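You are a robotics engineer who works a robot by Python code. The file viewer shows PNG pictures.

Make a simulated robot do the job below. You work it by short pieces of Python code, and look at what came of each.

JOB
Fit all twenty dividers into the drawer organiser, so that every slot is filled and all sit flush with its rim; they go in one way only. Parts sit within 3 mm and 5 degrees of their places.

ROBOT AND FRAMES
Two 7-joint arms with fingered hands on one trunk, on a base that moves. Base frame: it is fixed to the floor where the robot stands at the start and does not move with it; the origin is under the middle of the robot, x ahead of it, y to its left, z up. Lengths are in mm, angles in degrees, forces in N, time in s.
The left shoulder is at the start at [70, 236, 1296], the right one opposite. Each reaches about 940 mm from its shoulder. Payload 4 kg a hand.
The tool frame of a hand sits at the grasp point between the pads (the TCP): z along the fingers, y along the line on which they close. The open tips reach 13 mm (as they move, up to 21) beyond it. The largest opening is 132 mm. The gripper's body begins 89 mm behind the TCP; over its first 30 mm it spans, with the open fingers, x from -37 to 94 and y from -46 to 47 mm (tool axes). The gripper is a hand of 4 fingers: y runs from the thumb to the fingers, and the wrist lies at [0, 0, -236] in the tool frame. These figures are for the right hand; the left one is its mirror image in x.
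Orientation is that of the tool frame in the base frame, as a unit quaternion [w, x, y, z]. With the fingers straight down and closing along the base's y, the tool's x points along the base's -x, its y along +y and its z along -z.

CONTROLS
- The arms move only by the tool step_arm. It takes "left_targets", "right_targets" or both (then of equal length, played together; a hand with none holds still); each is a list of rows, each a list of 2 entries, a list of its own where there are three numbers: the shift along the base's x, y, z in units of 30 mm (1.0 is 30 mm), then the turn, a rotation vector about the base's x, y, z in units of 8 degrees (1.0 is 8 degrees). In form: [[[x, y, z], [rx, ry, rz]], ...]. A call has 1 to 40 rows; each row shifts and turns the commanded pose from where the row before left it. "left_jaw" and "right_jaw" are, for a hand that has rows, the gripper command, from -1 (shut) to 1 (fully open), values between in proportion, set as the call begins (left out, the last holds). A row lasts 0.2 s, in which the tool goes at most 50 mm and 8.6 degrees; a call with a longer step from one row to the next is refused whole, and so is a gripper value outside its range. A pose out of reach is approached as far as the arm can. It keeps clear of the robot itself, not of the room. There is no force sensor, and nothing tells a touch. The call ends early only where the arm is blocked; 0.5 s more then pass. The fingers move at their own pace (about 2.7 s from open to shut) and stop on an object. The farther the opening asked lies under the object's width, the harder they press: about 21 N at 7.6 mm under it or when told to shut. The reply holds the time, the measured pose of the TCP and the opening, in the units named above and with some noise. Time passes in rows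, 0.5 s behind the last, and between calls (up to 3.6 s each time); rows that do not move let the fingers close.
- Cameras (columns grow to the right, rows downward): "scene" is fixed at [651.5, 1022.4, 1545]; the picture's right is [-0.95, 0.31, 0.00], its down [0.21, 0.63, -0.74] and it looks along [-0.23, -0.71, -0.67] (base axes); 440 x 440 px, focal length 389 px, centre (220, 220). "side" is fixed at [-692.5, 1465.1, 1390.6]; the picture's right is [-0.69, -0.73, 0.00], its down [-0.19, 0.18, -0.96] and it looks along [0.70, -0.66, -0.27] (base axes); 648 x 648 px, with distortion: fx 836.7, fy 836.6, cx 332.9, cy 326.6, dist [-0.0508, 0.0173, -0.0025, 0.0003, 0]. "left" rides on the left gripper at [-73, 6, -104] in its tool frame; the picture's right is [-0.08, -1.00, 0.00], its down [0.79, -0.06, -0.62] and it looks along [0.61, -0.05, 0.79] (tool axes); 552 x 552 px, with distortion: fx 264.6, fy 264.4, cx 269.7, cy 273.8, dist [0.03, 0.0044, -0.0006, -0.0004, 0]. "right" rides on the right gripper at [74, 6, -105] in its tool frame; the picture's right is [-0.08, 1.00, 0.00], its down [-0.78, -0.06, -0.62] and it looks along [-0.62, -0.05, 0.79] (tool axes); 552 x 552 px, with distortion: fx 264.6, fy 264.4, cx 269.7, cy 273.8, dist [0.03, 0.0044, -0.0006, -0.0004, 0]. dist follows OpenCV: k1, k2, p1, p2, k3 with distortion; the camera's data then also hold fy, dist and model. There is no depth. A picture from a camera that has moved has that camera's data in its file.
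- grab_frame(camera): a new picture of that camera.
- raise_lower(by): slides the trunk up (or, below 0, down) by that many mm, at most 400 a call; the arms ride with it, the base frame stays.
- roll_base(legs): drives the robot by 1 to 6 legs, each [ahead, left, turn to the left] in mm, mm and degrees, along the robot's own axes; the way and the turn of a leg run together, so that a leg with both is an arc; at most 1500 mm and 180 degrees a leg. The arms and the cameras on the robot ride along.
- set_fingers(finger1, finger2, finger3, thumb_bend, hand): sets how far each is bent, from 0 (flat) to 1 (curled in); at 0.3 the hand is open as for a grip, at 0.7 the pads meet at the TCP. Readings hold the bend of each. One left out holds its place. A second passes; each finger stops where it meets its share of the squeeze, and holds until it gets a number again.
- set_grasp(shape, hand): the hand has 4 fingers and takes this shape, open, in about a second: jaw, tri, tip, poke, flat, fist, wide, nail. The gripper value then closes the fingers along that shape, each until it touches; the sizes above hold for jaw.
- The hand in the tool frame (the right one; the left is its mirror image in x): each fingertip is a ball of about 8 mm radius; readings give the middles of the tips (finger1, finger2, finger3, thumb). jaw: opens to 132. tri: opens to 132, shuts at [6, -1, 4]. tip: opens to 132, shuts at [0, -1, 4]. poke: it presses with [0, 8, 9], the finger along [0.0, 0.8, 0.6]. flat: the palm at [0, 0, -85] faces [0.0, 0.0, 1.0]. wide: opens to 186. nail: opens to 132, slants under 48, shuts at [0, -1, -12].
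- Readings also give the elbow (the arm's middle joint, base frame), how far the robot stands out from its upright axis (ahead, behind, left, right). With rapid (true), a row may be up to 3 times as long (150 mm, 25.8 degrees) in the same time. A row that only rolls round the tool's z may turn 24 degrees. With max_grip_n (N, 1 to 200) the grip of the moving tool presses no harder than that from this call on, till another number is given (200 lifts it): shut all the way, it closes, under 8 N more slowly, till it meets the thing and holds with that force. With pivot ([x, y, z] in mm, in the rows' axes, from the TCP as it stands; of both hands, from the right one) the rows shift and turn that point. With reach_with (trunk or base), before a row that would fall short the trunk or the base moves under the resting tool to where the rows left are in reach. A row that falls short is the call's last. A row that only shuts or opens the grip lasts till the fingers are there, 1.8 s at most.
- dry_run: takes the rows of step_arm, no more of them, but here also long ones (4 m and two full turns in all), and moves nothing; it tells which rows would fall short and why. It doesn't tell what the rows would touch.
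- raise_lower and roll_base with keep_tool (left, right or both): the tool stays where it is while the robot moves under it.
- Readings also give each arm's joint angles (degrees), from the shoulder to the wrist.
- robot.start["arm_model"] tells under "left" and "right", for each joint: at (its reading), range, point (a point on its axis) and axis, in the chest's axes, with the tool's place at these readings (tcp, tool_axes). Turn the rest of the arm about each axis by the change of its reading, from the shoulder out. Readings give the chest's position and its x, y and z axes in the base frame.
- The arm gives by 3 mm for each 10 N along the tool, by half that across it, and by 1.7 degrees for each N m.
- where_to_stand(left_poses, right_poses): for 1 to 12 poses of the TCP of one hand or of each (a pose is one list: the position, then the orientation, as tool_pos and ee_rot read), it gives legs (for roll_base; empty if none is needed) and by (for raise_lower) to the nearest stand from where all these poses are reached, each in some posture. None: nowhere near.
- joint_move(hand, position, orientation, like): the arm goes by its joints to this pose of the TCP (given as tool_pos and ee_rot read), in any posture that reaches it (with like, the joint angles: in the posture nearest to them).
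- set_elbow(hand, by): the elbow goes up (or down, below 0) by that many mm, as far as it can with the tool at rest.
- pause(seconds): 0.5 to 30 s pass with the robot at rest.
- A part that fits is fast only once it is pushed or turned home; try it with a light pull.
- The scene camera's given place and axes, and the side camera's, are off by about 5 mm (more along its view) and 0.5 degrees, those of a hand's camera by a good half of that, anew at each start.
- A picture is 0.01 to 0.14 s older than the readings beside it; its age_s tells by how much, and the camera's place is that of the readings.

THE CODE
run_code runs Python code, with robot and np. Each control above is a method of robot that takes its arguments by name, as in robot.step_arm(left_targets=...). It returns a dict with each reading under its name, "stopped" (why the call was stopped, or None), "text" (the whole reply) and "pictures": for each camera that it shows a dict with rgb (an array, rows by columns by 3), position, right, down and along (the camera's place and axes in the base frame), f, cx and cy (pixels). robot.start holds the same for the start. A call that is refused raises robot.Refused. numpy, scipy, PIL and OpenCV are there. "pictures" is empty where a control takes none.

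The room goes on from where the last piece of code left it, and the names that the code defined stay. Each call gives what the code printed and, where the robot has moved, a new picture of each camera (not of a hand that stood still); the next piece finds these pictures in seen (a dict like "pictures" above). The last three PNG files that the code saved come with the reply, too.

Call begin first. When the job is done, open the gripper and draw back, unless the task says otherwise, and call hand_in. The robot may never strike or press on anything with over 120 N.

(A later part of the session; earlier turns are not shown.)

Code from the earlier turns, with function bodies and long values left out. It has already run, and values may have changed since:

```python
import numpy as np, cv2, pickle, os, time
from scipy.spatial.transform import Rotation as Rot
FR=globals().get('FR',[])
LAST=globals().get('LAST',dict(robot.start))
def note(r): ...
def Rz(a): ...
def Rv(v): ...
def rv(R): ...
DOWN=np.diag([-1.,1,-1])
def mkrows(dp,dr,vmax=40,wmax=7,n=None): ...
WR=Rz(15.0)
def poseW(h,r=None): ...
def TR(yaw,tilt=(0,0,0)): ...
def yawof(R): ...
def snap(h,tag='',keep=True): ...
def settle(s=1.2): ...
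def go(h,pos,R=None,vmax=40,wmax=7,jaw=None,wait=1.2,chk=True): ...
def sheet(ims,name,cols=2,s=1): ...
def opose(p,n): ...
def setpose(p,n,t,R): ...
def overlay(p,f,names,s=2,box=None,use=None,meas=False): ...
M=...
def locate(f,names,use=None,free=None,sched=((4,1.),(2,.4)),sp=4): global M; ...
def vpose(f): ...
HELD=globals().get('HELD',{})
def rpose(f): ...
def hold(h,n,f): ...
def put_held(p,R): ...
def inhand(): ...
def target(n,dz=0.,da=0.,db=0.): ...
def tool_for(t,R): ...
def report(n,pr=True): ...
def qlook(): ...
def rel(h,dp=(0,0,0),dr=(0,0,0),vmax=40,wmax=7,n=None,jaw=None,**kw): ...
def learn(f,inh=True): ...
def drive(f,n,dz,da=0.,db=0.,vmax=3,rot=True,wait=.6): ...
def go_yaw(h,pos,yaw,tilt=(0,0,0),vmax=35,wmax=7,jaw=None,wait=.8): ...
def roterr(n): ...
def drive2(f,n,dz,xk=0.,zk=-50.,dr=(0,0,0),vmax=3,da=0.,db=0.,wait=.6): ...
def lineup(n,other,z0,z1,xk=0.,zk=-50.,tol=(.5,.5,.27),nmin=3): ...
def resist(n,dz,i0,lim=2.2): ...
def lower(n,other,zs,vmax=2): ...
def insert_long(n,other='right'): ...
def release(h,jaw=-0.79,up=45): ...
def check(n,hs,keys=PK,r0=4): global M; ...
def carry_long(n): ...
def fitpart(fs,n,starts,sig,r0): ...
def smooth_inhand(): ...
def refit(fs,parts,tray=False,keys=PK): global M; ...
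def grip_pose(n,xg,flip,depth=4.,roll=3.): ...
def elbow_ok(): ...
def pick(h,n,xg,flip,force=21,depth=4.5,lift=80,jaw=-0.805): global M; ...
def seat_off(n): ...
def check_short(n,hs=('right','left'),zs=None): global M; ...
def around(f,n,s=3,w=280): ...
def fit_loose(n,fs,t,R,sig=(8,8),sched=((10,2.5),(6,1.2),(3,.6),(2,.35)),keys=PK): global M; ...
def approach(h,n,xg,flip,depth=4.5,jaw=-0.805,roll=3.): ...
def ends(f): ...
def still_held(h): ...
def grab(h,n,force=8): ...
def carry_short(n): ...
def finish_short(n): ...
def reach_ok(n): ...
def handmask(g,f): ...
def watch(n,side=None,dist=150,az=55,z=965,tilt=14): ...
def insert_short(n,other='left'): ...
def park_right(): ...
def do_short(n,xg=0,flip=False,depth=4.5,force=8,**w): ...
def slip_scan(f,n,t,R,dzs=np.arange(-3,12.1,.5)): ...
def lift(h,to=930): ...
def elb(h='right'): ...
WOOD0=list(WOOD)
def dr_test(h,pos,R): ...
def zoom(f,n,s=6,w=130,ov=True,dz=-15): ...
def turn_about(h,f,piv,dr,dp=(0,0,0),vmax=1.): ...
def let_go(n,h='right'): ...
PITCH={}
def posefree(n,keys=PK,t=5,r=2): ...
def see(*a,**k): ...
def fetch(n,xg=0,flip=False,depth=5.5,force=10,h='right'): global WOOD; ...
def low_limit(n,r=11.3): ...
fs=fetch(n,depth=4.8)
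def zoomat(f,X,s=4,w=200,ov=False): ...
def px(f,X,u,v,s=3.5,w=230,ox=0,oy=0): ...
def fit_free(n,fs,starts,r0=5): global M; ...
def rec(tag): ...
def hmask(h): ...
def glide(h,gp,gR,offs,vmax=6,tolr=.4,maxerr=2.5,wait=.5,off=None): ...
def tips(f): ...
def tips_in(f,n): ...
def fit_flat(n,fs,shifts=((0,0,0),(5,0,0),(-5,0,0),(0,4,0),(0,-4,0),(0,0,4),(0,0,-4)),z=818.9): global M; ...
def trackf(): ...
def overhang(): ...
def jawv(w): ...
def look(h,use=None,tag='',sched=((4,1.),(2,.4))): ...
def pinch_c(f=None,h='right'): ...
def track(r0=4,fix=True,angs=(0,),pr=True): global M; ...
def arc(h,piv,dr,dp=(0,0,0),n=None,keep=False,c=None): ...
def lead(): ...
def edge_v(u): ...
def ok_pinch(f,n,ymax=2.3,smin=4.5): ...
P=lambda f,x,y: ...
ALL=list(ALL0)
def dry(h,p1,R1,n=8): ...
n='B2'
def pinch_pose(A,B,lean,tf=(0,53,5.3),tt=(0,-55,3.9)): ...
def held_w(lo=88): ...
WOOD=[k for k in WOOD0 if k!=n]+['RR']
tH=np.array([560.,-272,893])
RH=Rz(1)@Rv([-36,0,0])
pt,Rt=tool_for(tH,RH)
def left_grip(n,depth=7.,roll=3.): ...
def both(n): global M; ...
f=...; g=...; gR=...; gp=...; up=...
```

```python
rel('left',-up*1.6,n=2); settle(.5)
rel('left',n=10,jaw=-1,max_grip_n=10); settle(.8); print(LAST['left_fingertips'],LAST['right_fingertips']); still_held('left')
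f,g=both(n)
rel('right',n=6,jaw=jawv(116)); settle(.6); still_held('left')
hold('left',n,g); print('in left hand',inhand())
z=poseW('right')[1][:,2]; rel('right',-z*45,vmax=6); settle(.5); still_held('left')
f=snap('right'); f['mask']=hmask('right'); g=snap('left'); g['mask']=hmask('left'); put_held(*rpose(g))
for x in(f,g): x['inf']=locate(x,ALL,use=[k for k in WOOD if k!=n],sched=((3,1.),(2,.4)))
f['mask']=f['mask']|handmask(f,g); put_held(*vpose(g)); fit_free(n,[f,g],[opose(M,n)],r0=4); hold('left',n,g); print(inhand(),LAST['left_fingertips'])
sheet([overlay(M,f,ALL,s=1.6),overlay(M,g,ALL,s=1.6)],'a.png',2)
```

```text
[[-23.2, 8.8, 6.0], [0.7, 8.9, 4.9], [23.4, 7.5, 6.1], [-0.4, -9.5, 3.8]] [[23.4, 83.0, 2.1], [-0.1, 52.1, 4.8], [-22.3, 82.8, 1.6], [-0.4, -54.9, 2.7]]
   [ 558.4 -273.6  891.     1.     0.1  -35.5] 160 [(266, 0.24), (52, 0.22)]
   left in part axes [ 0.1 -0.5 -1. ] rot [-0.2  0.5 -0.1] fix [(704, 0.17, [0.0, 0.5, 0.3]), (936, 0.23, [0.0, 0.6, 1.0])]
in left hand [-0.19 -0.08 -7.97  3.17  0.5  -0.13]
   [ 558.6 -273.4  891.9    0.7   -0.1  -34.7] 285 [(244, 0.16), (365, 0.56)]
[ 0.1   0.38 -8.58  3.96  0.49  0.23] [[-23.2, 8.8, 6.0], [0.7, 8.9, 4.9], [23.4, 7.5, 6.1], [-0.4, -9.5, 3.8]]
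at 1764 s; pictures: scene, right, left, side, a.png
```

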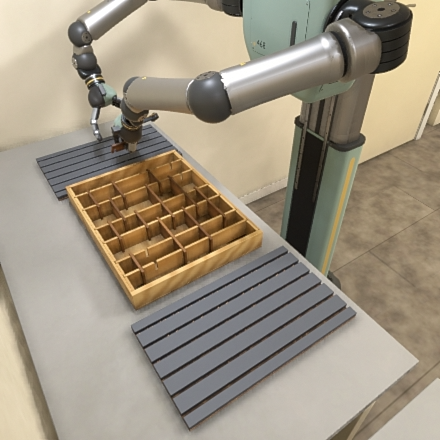

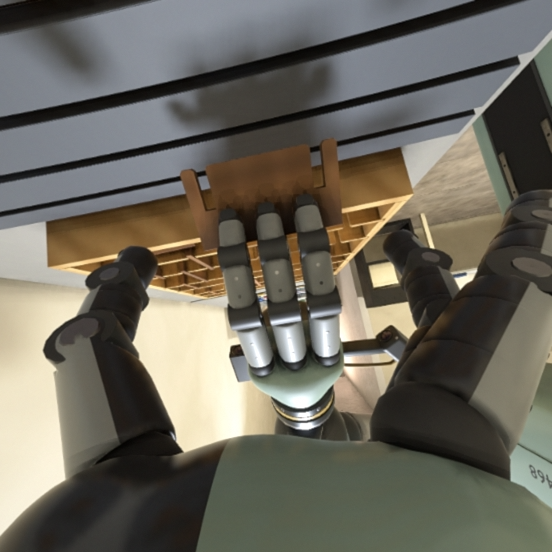

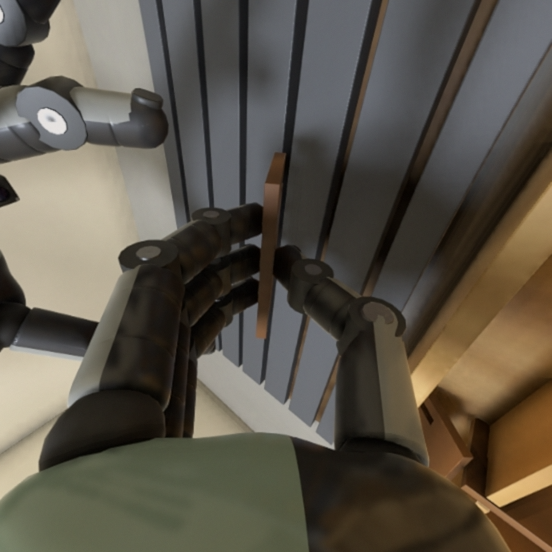

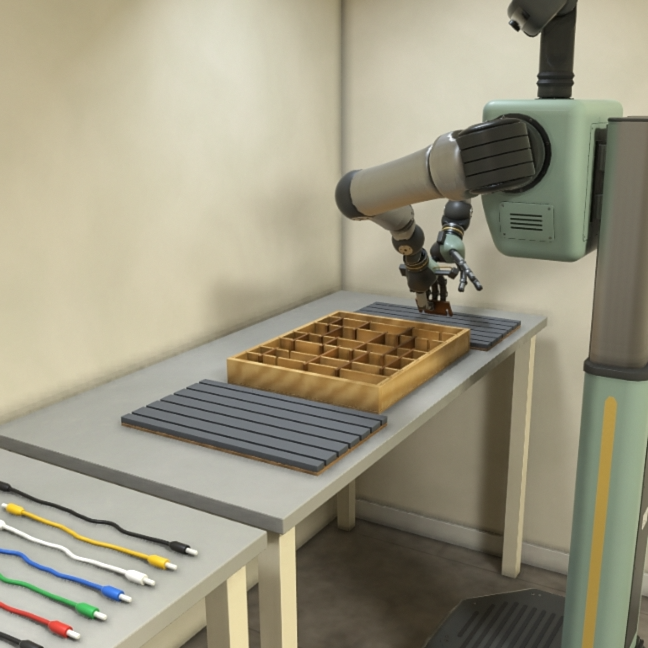

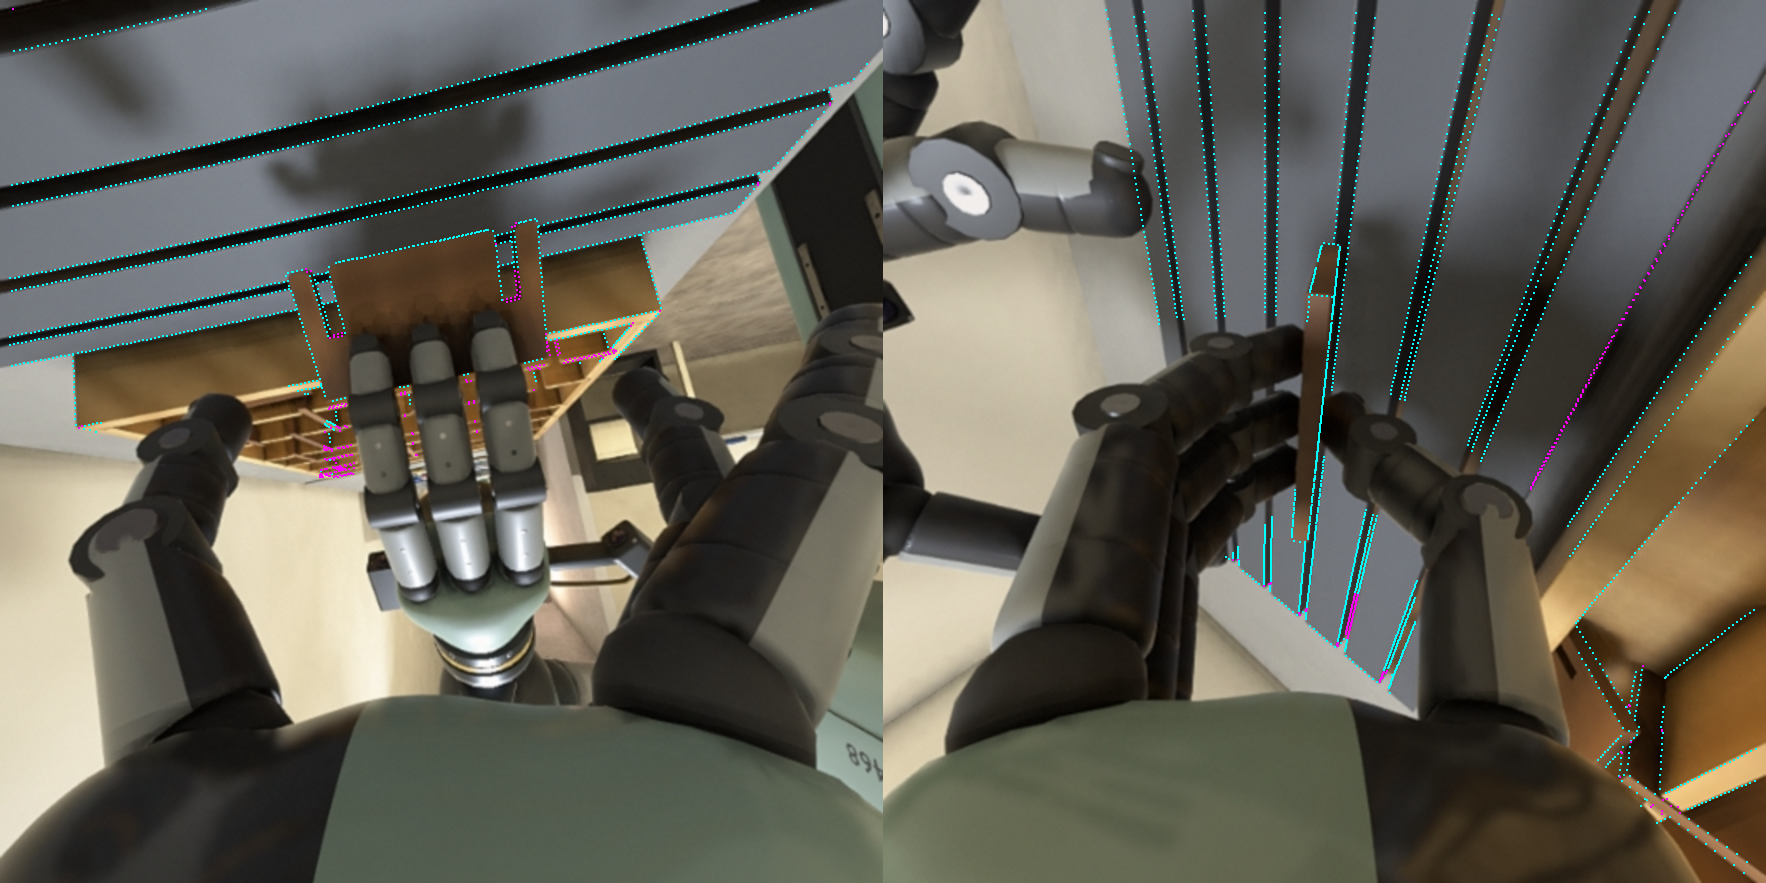

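```python
t,R=opose(M,n); setpose(M,n,t,R@Rz(180)); hold('left',n,g); PITCH[n]=inhand()[4]; print(inhand())
go('right',[610,-400,985],TR(100,(10,0,0)),vmax=20,wmax=5,wait=0)
note(robot.set_grasp(shape='wide',hand='right'))
go_yaw('right',[660,-400,985],140,wait=0); still_held('left')
pt,Rt=tool_for(np.array([500.,-250,900]),Rz(181)); print(dry('left',pt,Rt))
go('left',pt,Rt,vmax=10,wmax=4,wait=.5); still_held('left')
pt,Rt=tool_for(np.array([480.,-255,925]),Rz(91)); print(dry('left',pt,Rt,14))
go('left',pt,Rt,vmax=10,wmax=4,wait=.6); still_held('left')
fs=see(sig=(1,1)); print(LAST['left_joint angles'])
overlay(M,fs[0],ALL,s=1.6).save('a.png')
```

```text
[ 0.1   0.38 -8.58  3.96  0.49  0.23]
left hand would fall short: row 4, 5, 6, 7, 8 (row 4: joint 2 at its end (1 is at the shoulder); short by 6.0 mm and 4.0 degrees; no clear posture reaches the last pose from here; it does with the base 0.0 mm ahead and -100.0 to the left; it does with the tool turned by [-14.0, -26.0, 2.0] degrees about the base axes; with reach
Traceback (most recent call last):
  File "code136", line 6, in <module>
    go('left',pt,Rt,vmax=10,wmax=4,wait=.5); still_held('left')
    ~~^^^^^^^^^^^^^^^^^^^^^^^^^^^^^^^^^^^^^
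RuntimeError: go fell short [ 536.54 -268.31  887.3 ] 41.1 21.1 clock: 1769.8
left_tool_pos: [587.7, -119.9, 887.3]
left_ee_rot: [0.215, 0.966, 0.138, 0.027]
left_grip_width: 0.1
left_shape: jaw
left_bend: [0.7, 0.7, 0.7, 0.7]
left_fingertips: [[-22.6, 8.1, 5.0], [-0.4, 8.2, 5.8], [23.4, 7.5, 6.1], [0.2, -11.0, 4.5]]
left_joint angles: [77.2, -23.1, -98.5, 61.2, -56.0, -5.6, 82.3]
left_elbow: [433.7, 266.0, 1222.3]
left hand out of reach, approached as far as
at 1770 s; pictures: scene, right, left, side
```

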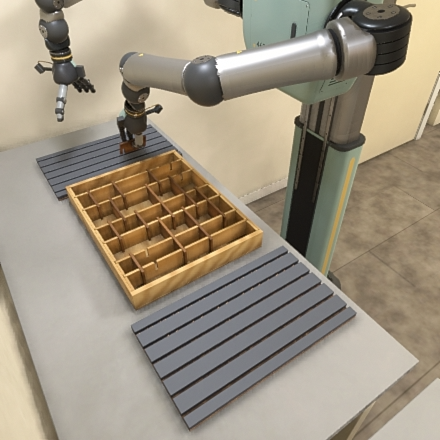

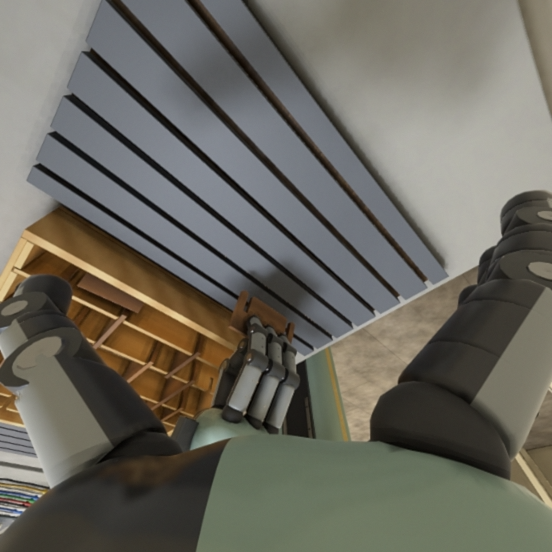

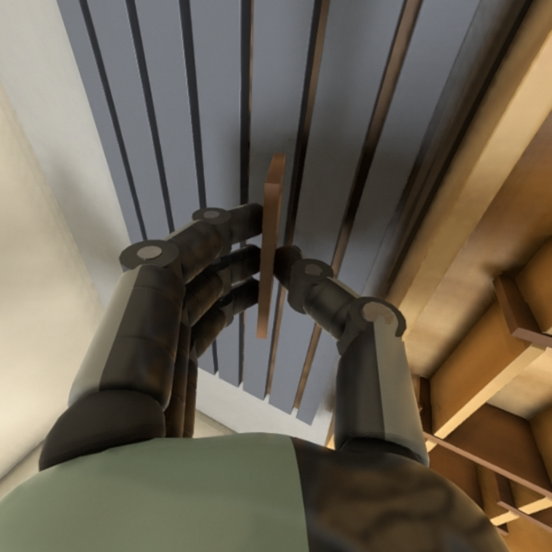

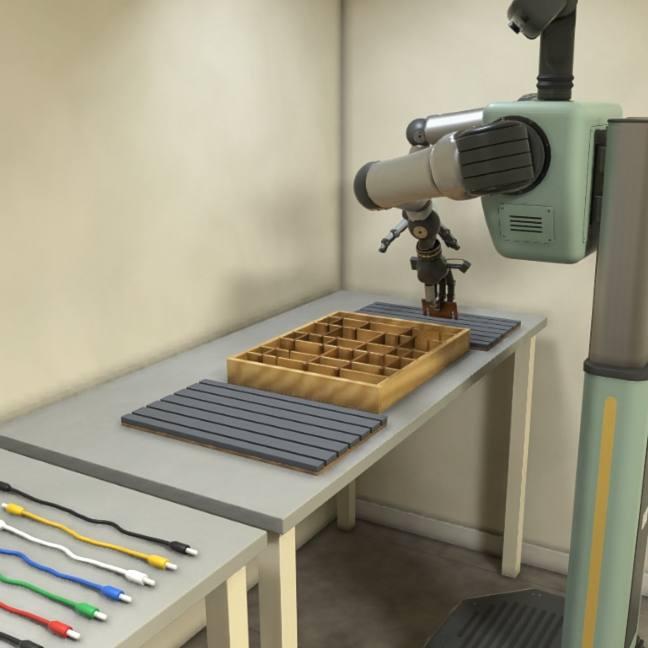

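```python
def path_rows(h,W,vmax=12,wmax=4):
    p,R=poseW(h); rows=[]
    for p1,R1 in W:
        rows+=mkrows(WR@(np.asarray(p1)-p),WR@rv(R1@R.T),vmax,wmax); p,R=np.asarray(p1,float),R1
    return rows
def dry_path(h,W):
    return robot.dry_run(**{h+'_targets':path_rows(h,W,45,9)})['text']
p,R=poseW('left'); pt,Rt=tool_for(*target(n,84)); print(p,pt,yawof(Rt),rv(Rt@TR(91).T))
W=[(p+[-8,12,42],R),(np.array([490,-235,925.]),TR(120,(-24,0,0))),(np.array([475,-215,928.]),TR(95,(-20,0,0))),(pt,Rt)]
print(dry_path('left',W)[:400]); print(dry_path('left',W+[tool_for(*target(n,15))])[:400])
```

```text
[ 536.54 -268.31  887.3 ] [ 470.21 -103.17  929.44] 91.26045052271888 [0.43 3.97 0.24]
every row is in reach
left fingertips at the last pose, as now bent (base frame): [[466.0, 41.0, 925.0], [472.0, 19.0, 926.0], [479.0, -3.0, 925.0], [491.0, 24.0, 925.0]]
every row is in reach
left fingertips at the last pose, as now bent (base frame): [[466.0, 41.0, 856.0], [472.0, 19.0, 857.0], [479.0, -3.0, 856.0], [491.0, 24.0, 856.0]]
at 1770 s; pictures: scene, side
```

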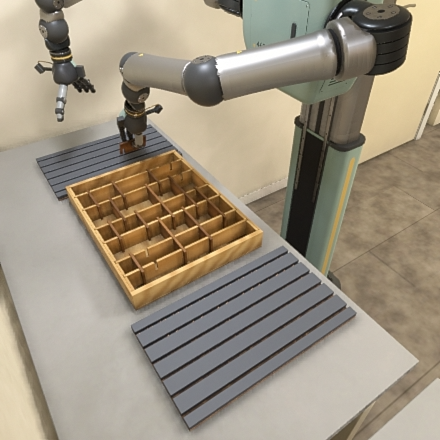

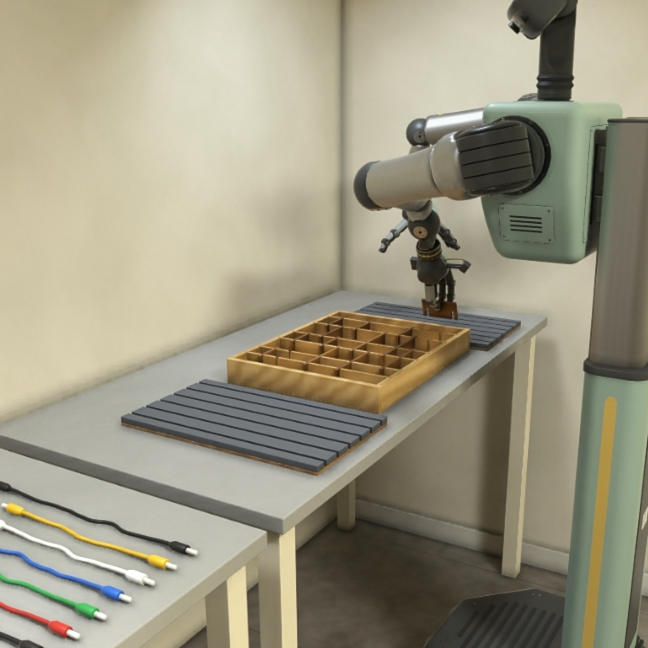

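```python
for p1,R1 in W[:3]:
    go('left',p1,R1,vmax=10,wmax=4,wait=0,chk=False); still_held('left'); print(poseW('left')[0]-p1,rv(poseW('left')[1]@R1.T))
settle(.6); go('left',pt,Rt,vmax=12,wmax=4,wait=.6); still_held('left')
def watch_r(n,side=1,dist=165,az=50,z=965,tilt=14,test=False):
    t=target(n)[0]; d=np.array([side*np.sin(np.radians(az)),-np.cos(np.radians(az)),0]); yaw=np.degrees(np.arctan2(-d[1],-d[0]))
    pos=t+d*dist; pos[2]=z; R=TR(yaw,np.cross([0,0,1],d)*tilt); txt=dry_path('right',[(pos,R)])
    if 'every row is in reach' not in txt: raise RuntimeError(txt[:400])
    go('right',pos,R,vmax=25,wait=.6)
watch_r(n,az=48,dist=168)
WOOD=list(WOOD0); fs=see('right',r0=6); report(n); print(low_limit(n))
sheet([overlay(M,x,ALL,s=1.6) for x in fs],'a.png',2)
```

```text
[-1.5   0.07  2.4 ] [0.   0.02 0.11]
[ 0.55  0.24 -2.5 ] [-0.09  0.21 -0.41]
[-0.02  0.56  2.8 ] [ 0.12 -0.07  0.44]
 see [(167, 0.37), (67, 0.59), (887, 0.31), (1602, 0.24)] inhand [-0.76  0.35 -8.38  3.96  2.85 -0.3 ] sd [0.16 0.51 0.8  0.18 0.34 0.49]
Traceback (most recent call last):
  File "code138", line 10, in <module>
    WOOD=list(WOOD0); fs=see('right',r0=6); report(n); print(low_limit(n))
                         ~~~^^^^^^^^^^^^^^
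RuntimeError: poor fit [(167, 0.37), (67, 0.59), (887, 0.31), (1602, 0.24)]
at 1784 s; pictures: scene, right, left, side
```

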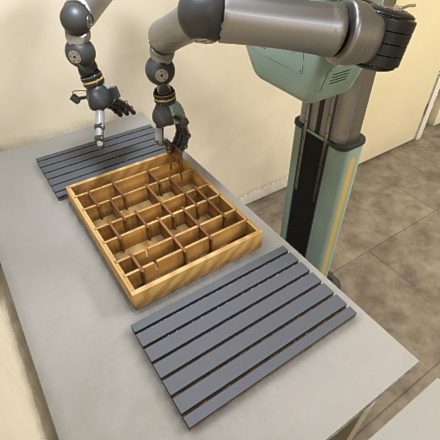

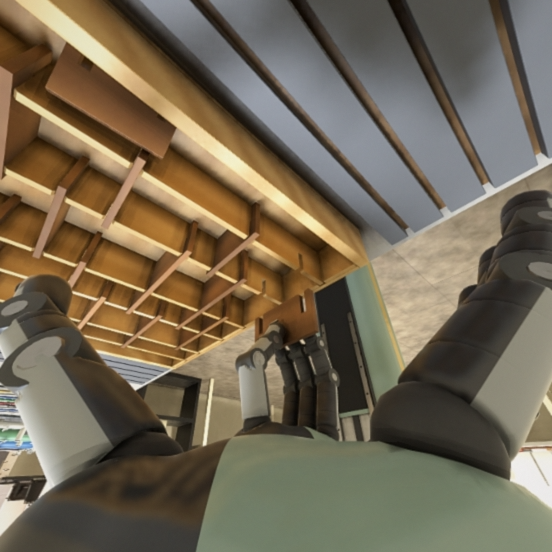

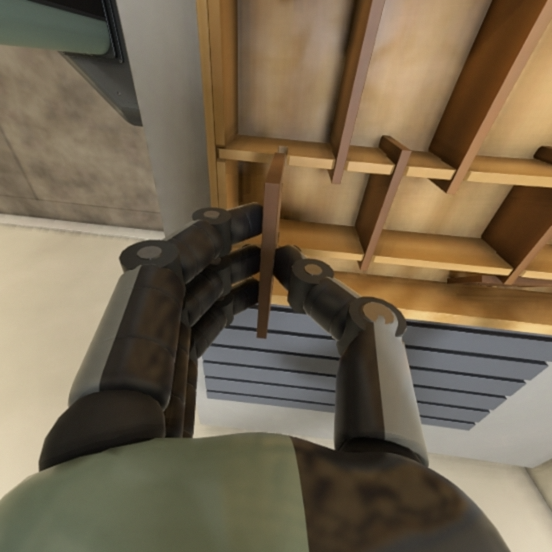

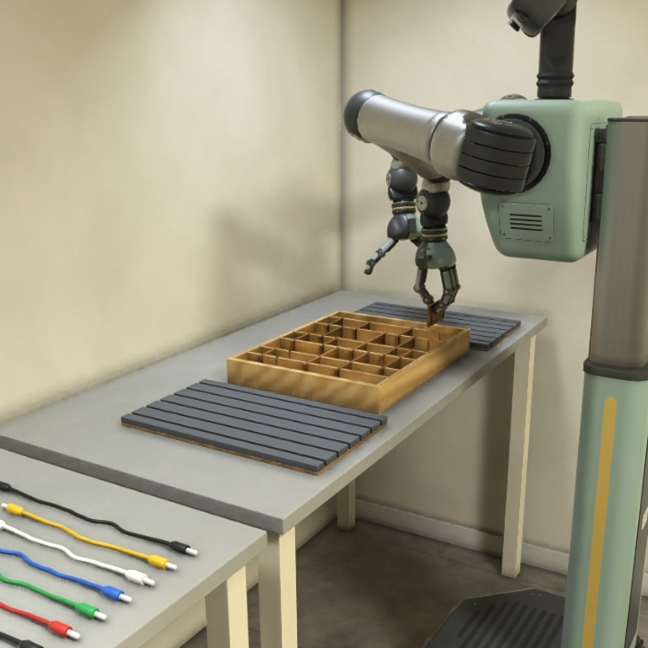

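```python
def set_inhand(v):
    s=np.sign(HELD['R'][0,0]); HELD['t']=np.array(v[:3],float); HELD['R']=Rv(v[3:])@np.diag([s,-s,-1.])
set_inhand([0.1,0.38,-8.4,3.96,0.49,0.23]); STARTS=[(0,0,0),(1.5,0,0),(-1.5,0,0)]
try: fs=see('right',r0=4)
except RuntimeError as e: print(e); fs=FR[-2:]
report(n); print(low_limit(n),[(vpose(x)[0]-rpose(x)[0]) for x in fs])
sheet([zoom(fs[1],n,6,130,False),zoom(fs[1],n,6,130),zoom(fs[0],n,3.3,236,False),zoom(fs[0],n,3.3,236)],'a.png',2)
```

```text
see [(84, 0.27), (75, 0.26), (867, 0.29), (1601, 0.23)] inhand [-0.12  0.39 -8.45  4.15  0.49 -0.36] sd [0.18 0.36 0.39 0.18 0.31 0.52]
  B2 bottom -end [-0.4  0.6 81.5] +end [-0.4  0.9 81.7] | top -end [-0.6  0.7 81.5] +end [-0.6  0.9 81.7]
21.12526278962776 [array([-1.38,  0.36, -1.03]), array([ 0.25,  0.87, -0.88])]
at 1784 s; pictures: a.png
```

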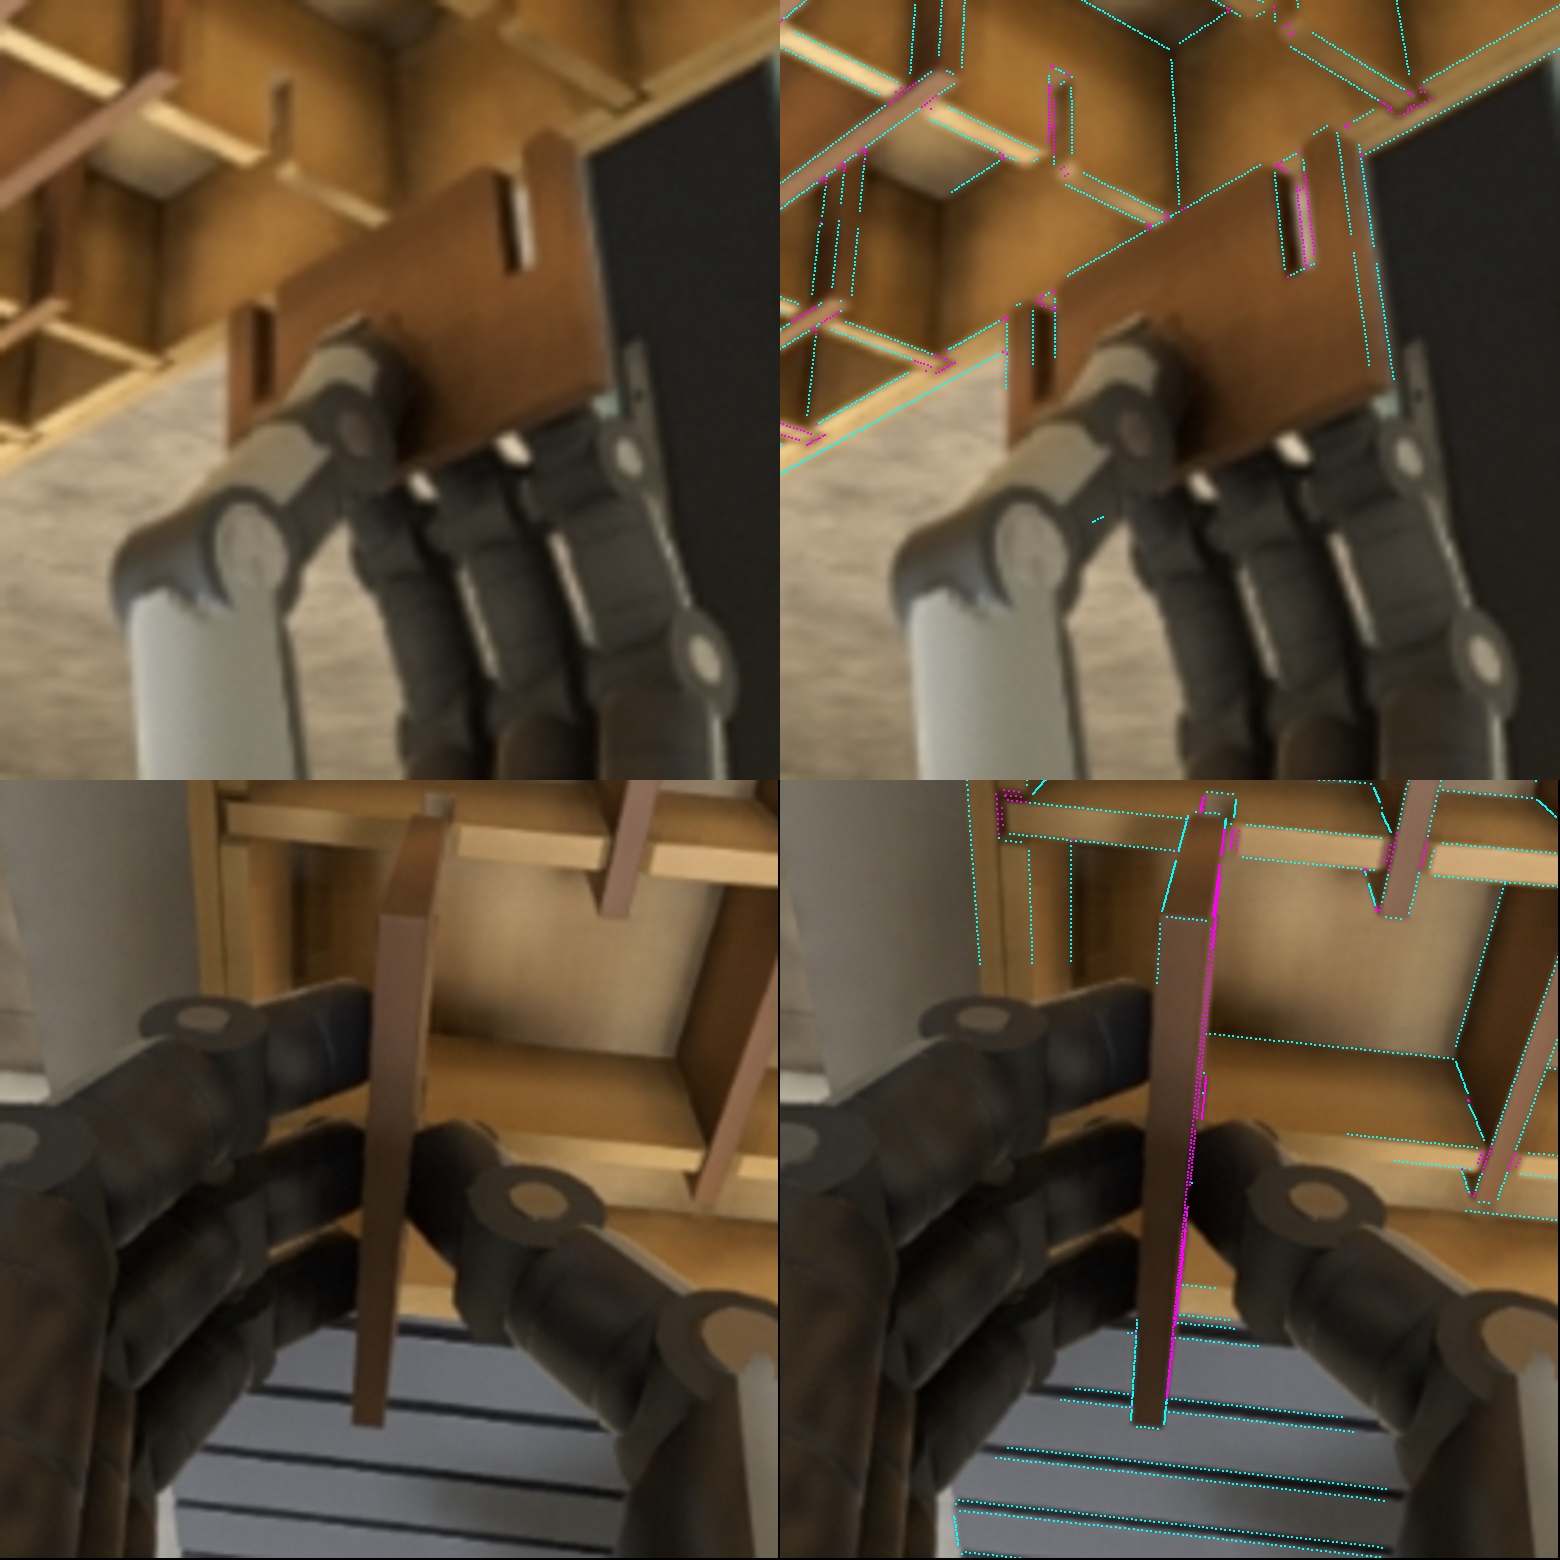

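```python
fs=insert_short(n,'right')
sheet([zoom(fs[1],n,6,130,False),zoom(fs[0],n,3.3,236,False)],'a.png',2)
```

```text
see [(138, 0.17), (72, 0.41), (867, 0.3), (1601, 0.23)] inhand [ 0.16  0.45 -8.22  4.84  0.55 -0.55] sd [0.15 0.31 0.47 0.13 0.32 0.2 ]
  B2 bottom -end [-0.7 -0.  81.3] +end [-0.7  0.4 81.5] | top -end [-0.9  0.7 81.3] +end [-0.9  1.1 81.5]
 lined up after 2 fit [(153, 0.24), (60, 0.33), (829, 0.3), (1563, 0.23)] inhand [-0.48  0.47 -8.65  4.86  0.59 -0.56] rot [-0.06 -0.06  0.03]
  B2 bottom -end [ 0.7 -0.4 55.4] +end [ 0.7 -0.5 55.5] | top -end [ 0.6 -0.5 55.4] +end [ 0.6 -0.5 55.5]
  B2 bottom -end [-0.7 -0.3 41.2] +end [-0.7 -0.2 41.2] | top -end [-0.7 -0.4 41.2] +end [-0.7 -0.3 41.2]
  B2 bottom -end [ 0.3 -0.2 30.5] +end [ 0.3 -0.2 30.6] | top -end [ 0.2 -0.3 30.5] +end [ 0.2 -0.3 30.6]
 limit 21.1
  B2 bottom -end [ 0.3  0.1 21.5] +end [ 0.3 -0.4 21.9] | top -end [ 0.   0.3 21.5] +end [-0.  -0.2 21.9]
at 1793 s; pictures: scene, left, side, a.png
```

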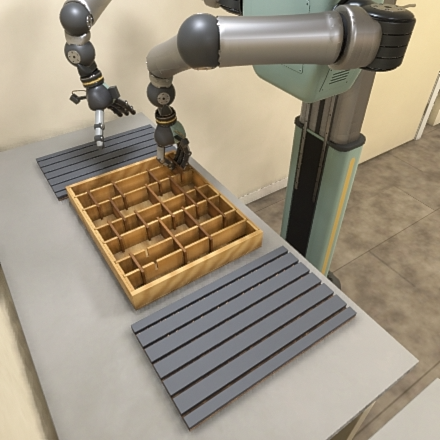

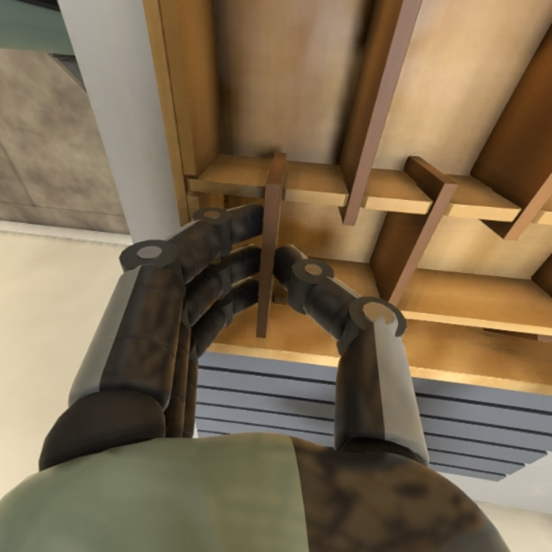

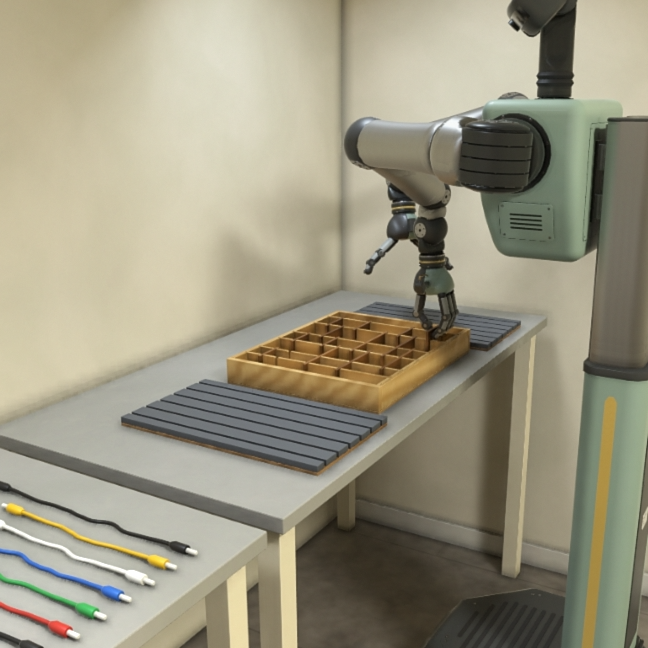

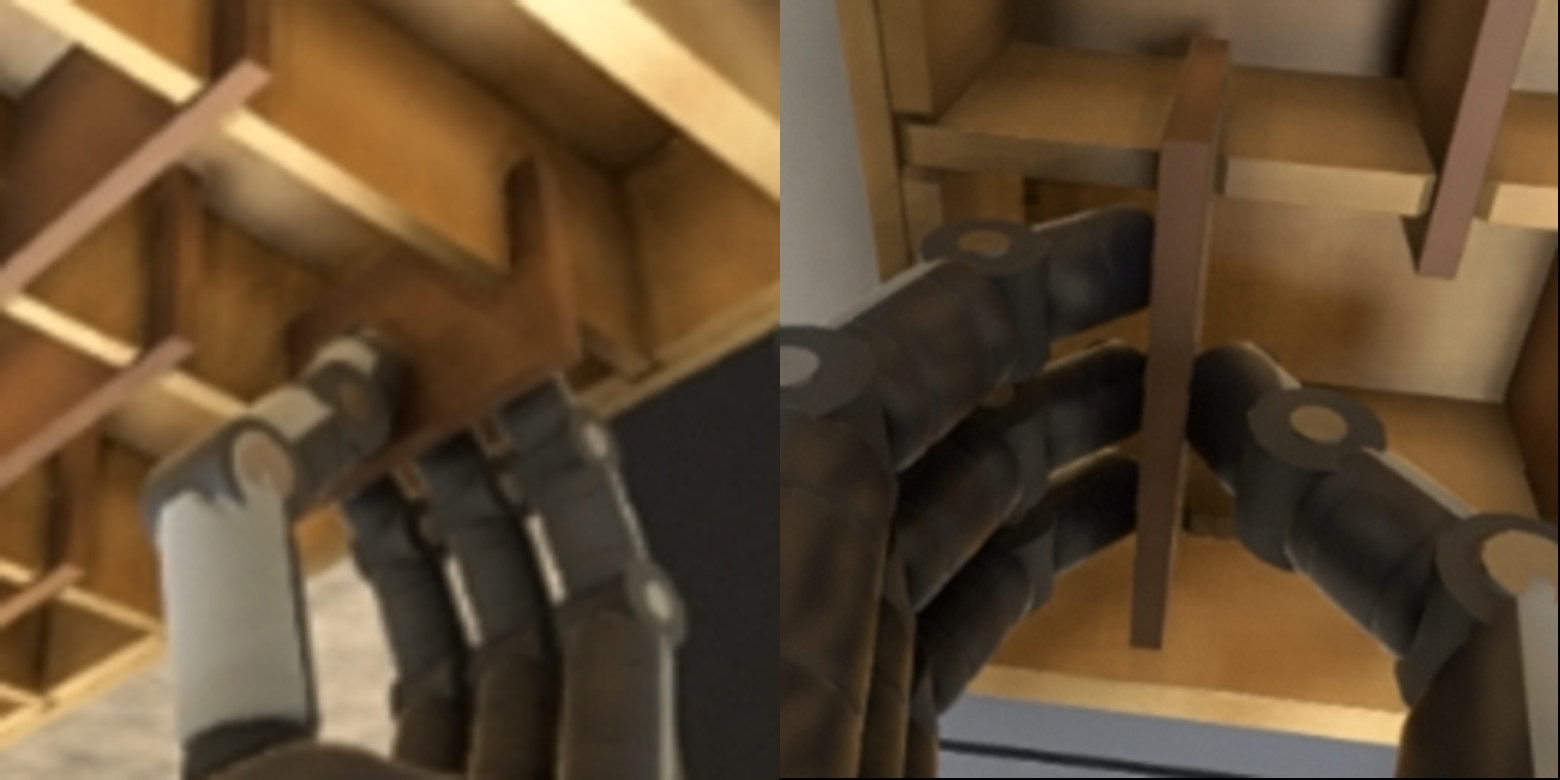

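```python
rel('left',(0,0,-2),vmax=1); settle(.5)
release('left',jaw=-.8); fs=check_short(n,hs=('left','right')); sheet([around(f,n,3) for f in fs],'a.png',2)
```

```text
from 0 -> 0.1 score 40 [(62, 0.13), (68, 0.15)]
  from 10.9 -> 10.9 score 19 [(70, 0.22), (65, 0.7)]
  from 21.7 -> 21.9 score 13 [(88, 0.8), (52, 0.73)]
  B2 bottom -end [ 0.1 -0.1  0.1] +end [ 0.1 -0.3  0. ] | top -end [0.1 0.1 0.1] +end [ 0.1 -0.1  0. ]
at 1800 s; pictures: scene, left, side, a.png
```

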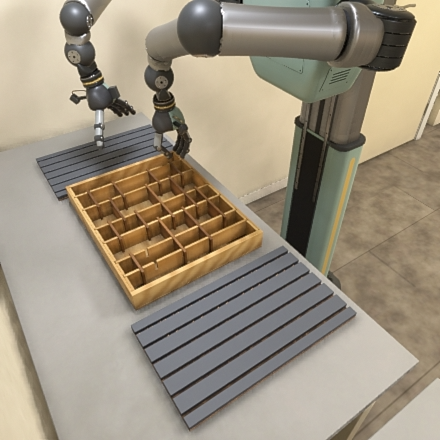

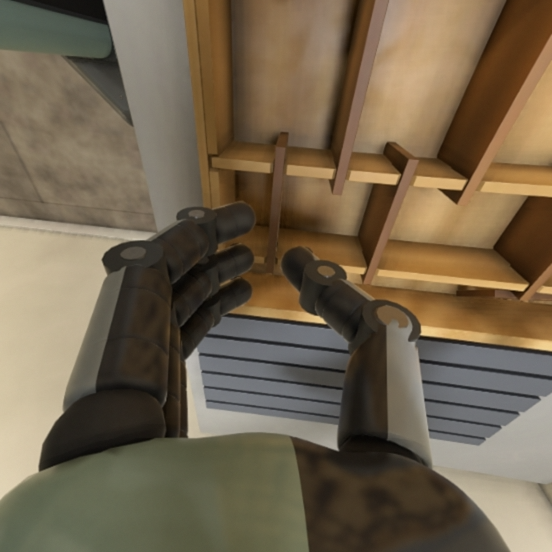

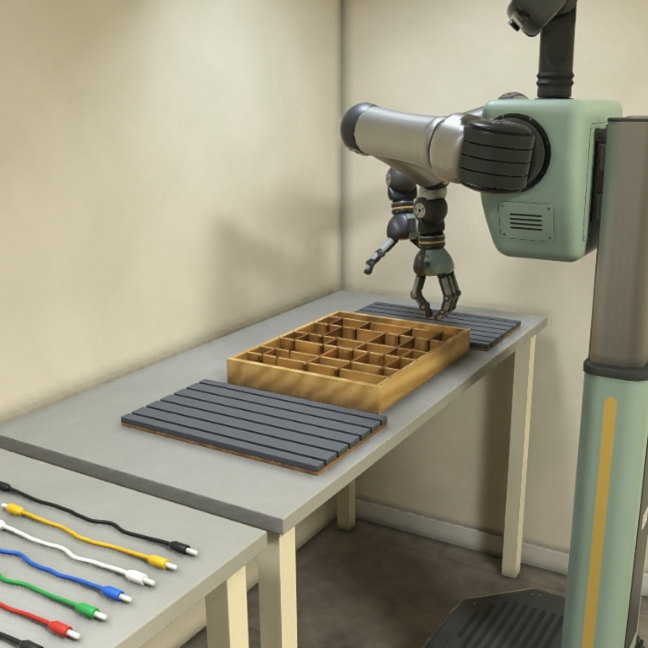

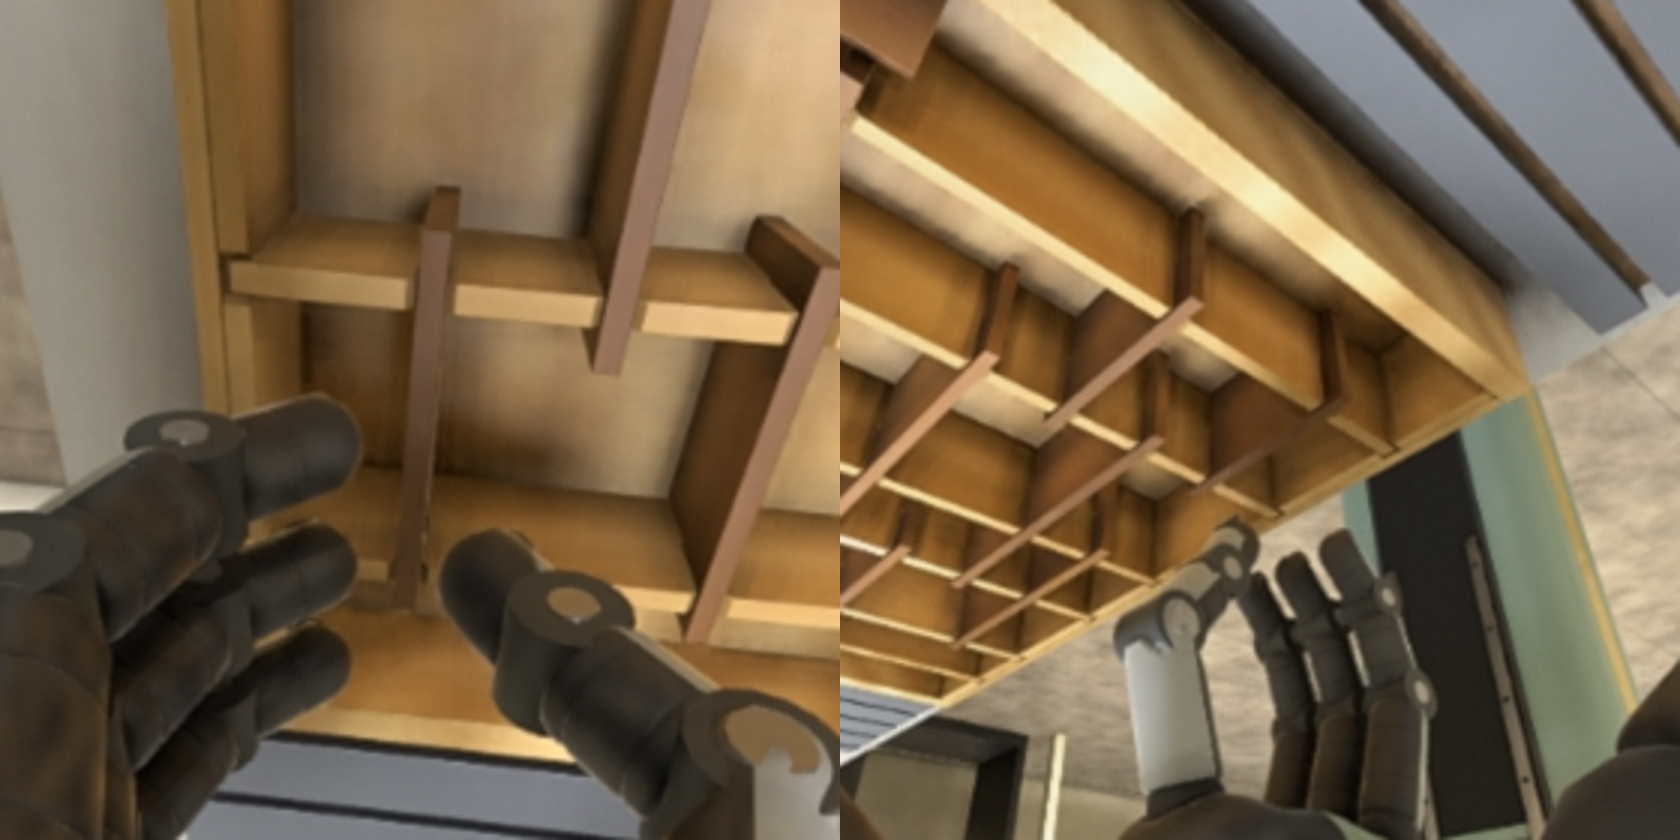

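```python
rel('left',(30,130,70),vmax=25); note(robot.set_grasp(shape='wide',hand='left'))
go_yaw('left',[600,110,1000],91,wait=0)
go_yaw('right',[600,-200,960],91,wait=0)
rel('right',n=1,max_grip_n=5)
note(robot.set_grasp(shape='jaw',hand='right')); settle(1.5)
note(robot.set_grasp(shape='fist',hand='right')); settle(2.5); print(LAST['right_fingertips'])
def sf(a=None,b=None,w=.8):
    k={}
    if a is not None: k['finger2']=a
    if b is not None: k['thumb_bend']=b
    note(robot.set_fingers(hand='right',**k)); settle(w); T=np.array(LAST['right_fingertips'])
    print(a,b,'bend',LAST['right_bend'],'finger',T[1],'thumb',T[3],'gap %.1f'%(T[1,1]-T[3,1]))
sf(.42,.33,2); sf(.42,.33,1)
for a,b in((.46,.36),(.50,.38),(.52,.40),(.54,.42),(.56,.44),(.50,.38),(.48,.37)): sf(a,b)
print(LAST['right_fingertips'])
```

```text
[[22.1, -39.0, -98.5], [0.2, -3.3, 5.9], [-23.2, -40.1, -102.2], [0.1, -13.0, 0.3]]
0.42 0.33 bend [1.0, 0.7, 1.0, 0.32] finger [0.7 6.7 5.9] thumb [ -0.2 -67.5   4.8] gap 74.2
0.42 0.33 bend [1.0, 0.6, 1.0, 0.32] finger [-0.2 23.2  7.8] thumb [ -0.2 -67.5   4.8] gap 90.7
0.46 0.36 bend [1.0, 0.52, 1.0, 0.32] finger [ 0.4 37.2  6.6] thumb [ -0.1 -73.9   2.6] gap 111.1
0.5 0.38 bend [1.0, 0.5, 1.0, 0.33] finger [ 0.3 42.2  3.6] thumb [  0.1 -70.    1.7] gap 112.2
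0.52 0.4 bend [1.0, 0.52, 1.0, 0.34] finger [ 0.2 38.2  4.7] thumb [ -0.2 -63.8   2.6] gap 102.0
0.54 0.42 bend [1.0, 0.54, 1.0, 0.36] finger [ 0.1 34.9  4.8] thumb [  0.4 -57.6   1.8] gap 92.5
0.56 0.44 bend [1.0, 0.56, 1.0, 0.37] finger [-0.7 30.8  4.8] thumb [ -0.2 -52.6   0.7] gap 83.4
0.5 0.38 bend [1.0, 0.5, 1.0, 0.37] finger [-0.5 41.2  5.9] thumb [ -0.2 -52.6   0.7] gap 93.8
0.48 0.37 bend [1.0, 0.48, 1.0, 0.36] finger [ 0.1 43.4  4.1] thumb [ -1.1 -57.1   0.9] gap 100.5
[[22.1, -39.0, -98.5], [0.1, 43.4, 4.1], [-23.2, -40.1, -102.2], [-1.1, -57.1, 0.9]]
at 1833 s; pictures: scene, right, left, side
```

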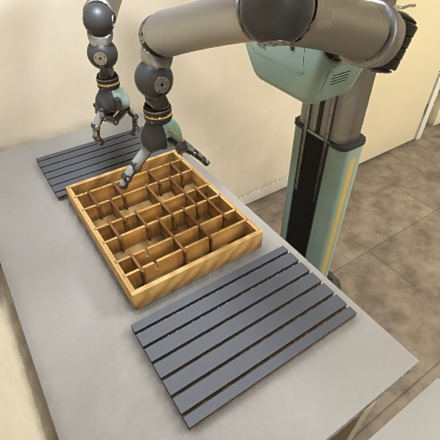

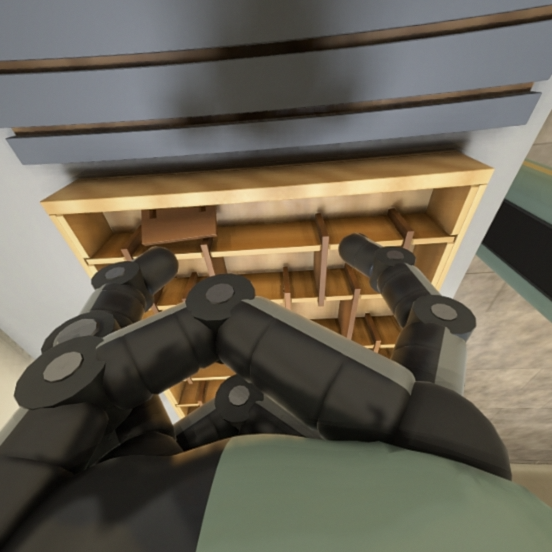

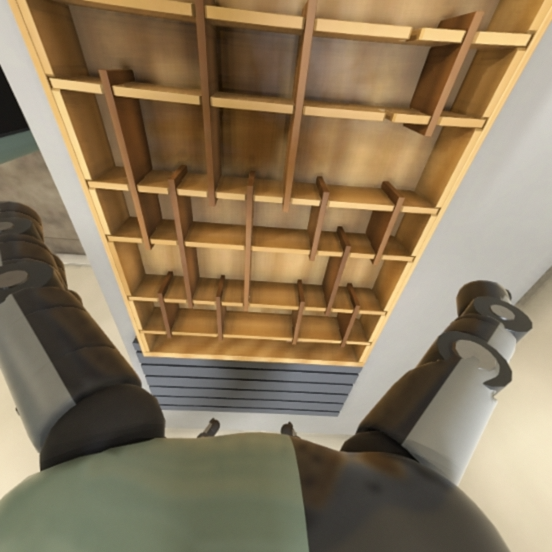

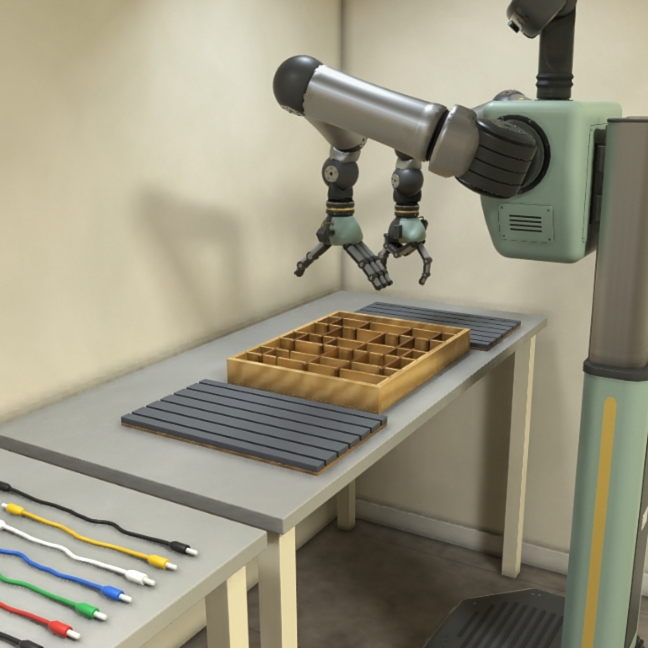

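```python
def tray_pt(a,b,z): t,R=opose(M,'T'); return t+R@np.array([a,b,z],float)
def tray_of(X): t,R=opose(M,'T'); return (np.asarray(X)-t)@R
T=np.array(LAST['right_fingertips']); gp,gR=pinch_pose(tray_pt(18,-90.5,-13),tray_pt(18,-191,-13),0,T[1],T[3]); print(gp,gR[:,2],yawof(gR))
go_yaw('right',gp+[0,0,70],1,wait=.5)
f=glide('right',gp,gR,[(0,0,36),(0,0,28),(0,0,12),(0,0,0)],vmax=5); print(tray_of(tips(f))[[1,3]])
sf(.62,.55,1.5); f=look('right'); print(tray_of(tips(f))[[1,3]],vpose(f)[0]-gp)
settle(2); print(LAST['right_fingertips'],LAST['right_bend'])
sheet([overlay(M,f,ALL,s=1.6),snap('left')],'a.png',2)
```

```text
[620.79 -94.67 843.74] [-0.    0.03 -1.  ] 1.0088279558466757
Traceback (most recent call last):
  File "code143", line 5, in <module>
    f=glide('right',gp,gR,[(0,0,36),(0,0,28),(0,0,12),(0,0,0)],vmax=5); print(tray_of(tips(f))[[1,3]])
RuntimeError: bad fit 909 0.5329087149600141
at 1839 s; pictures: scene, right, side
```

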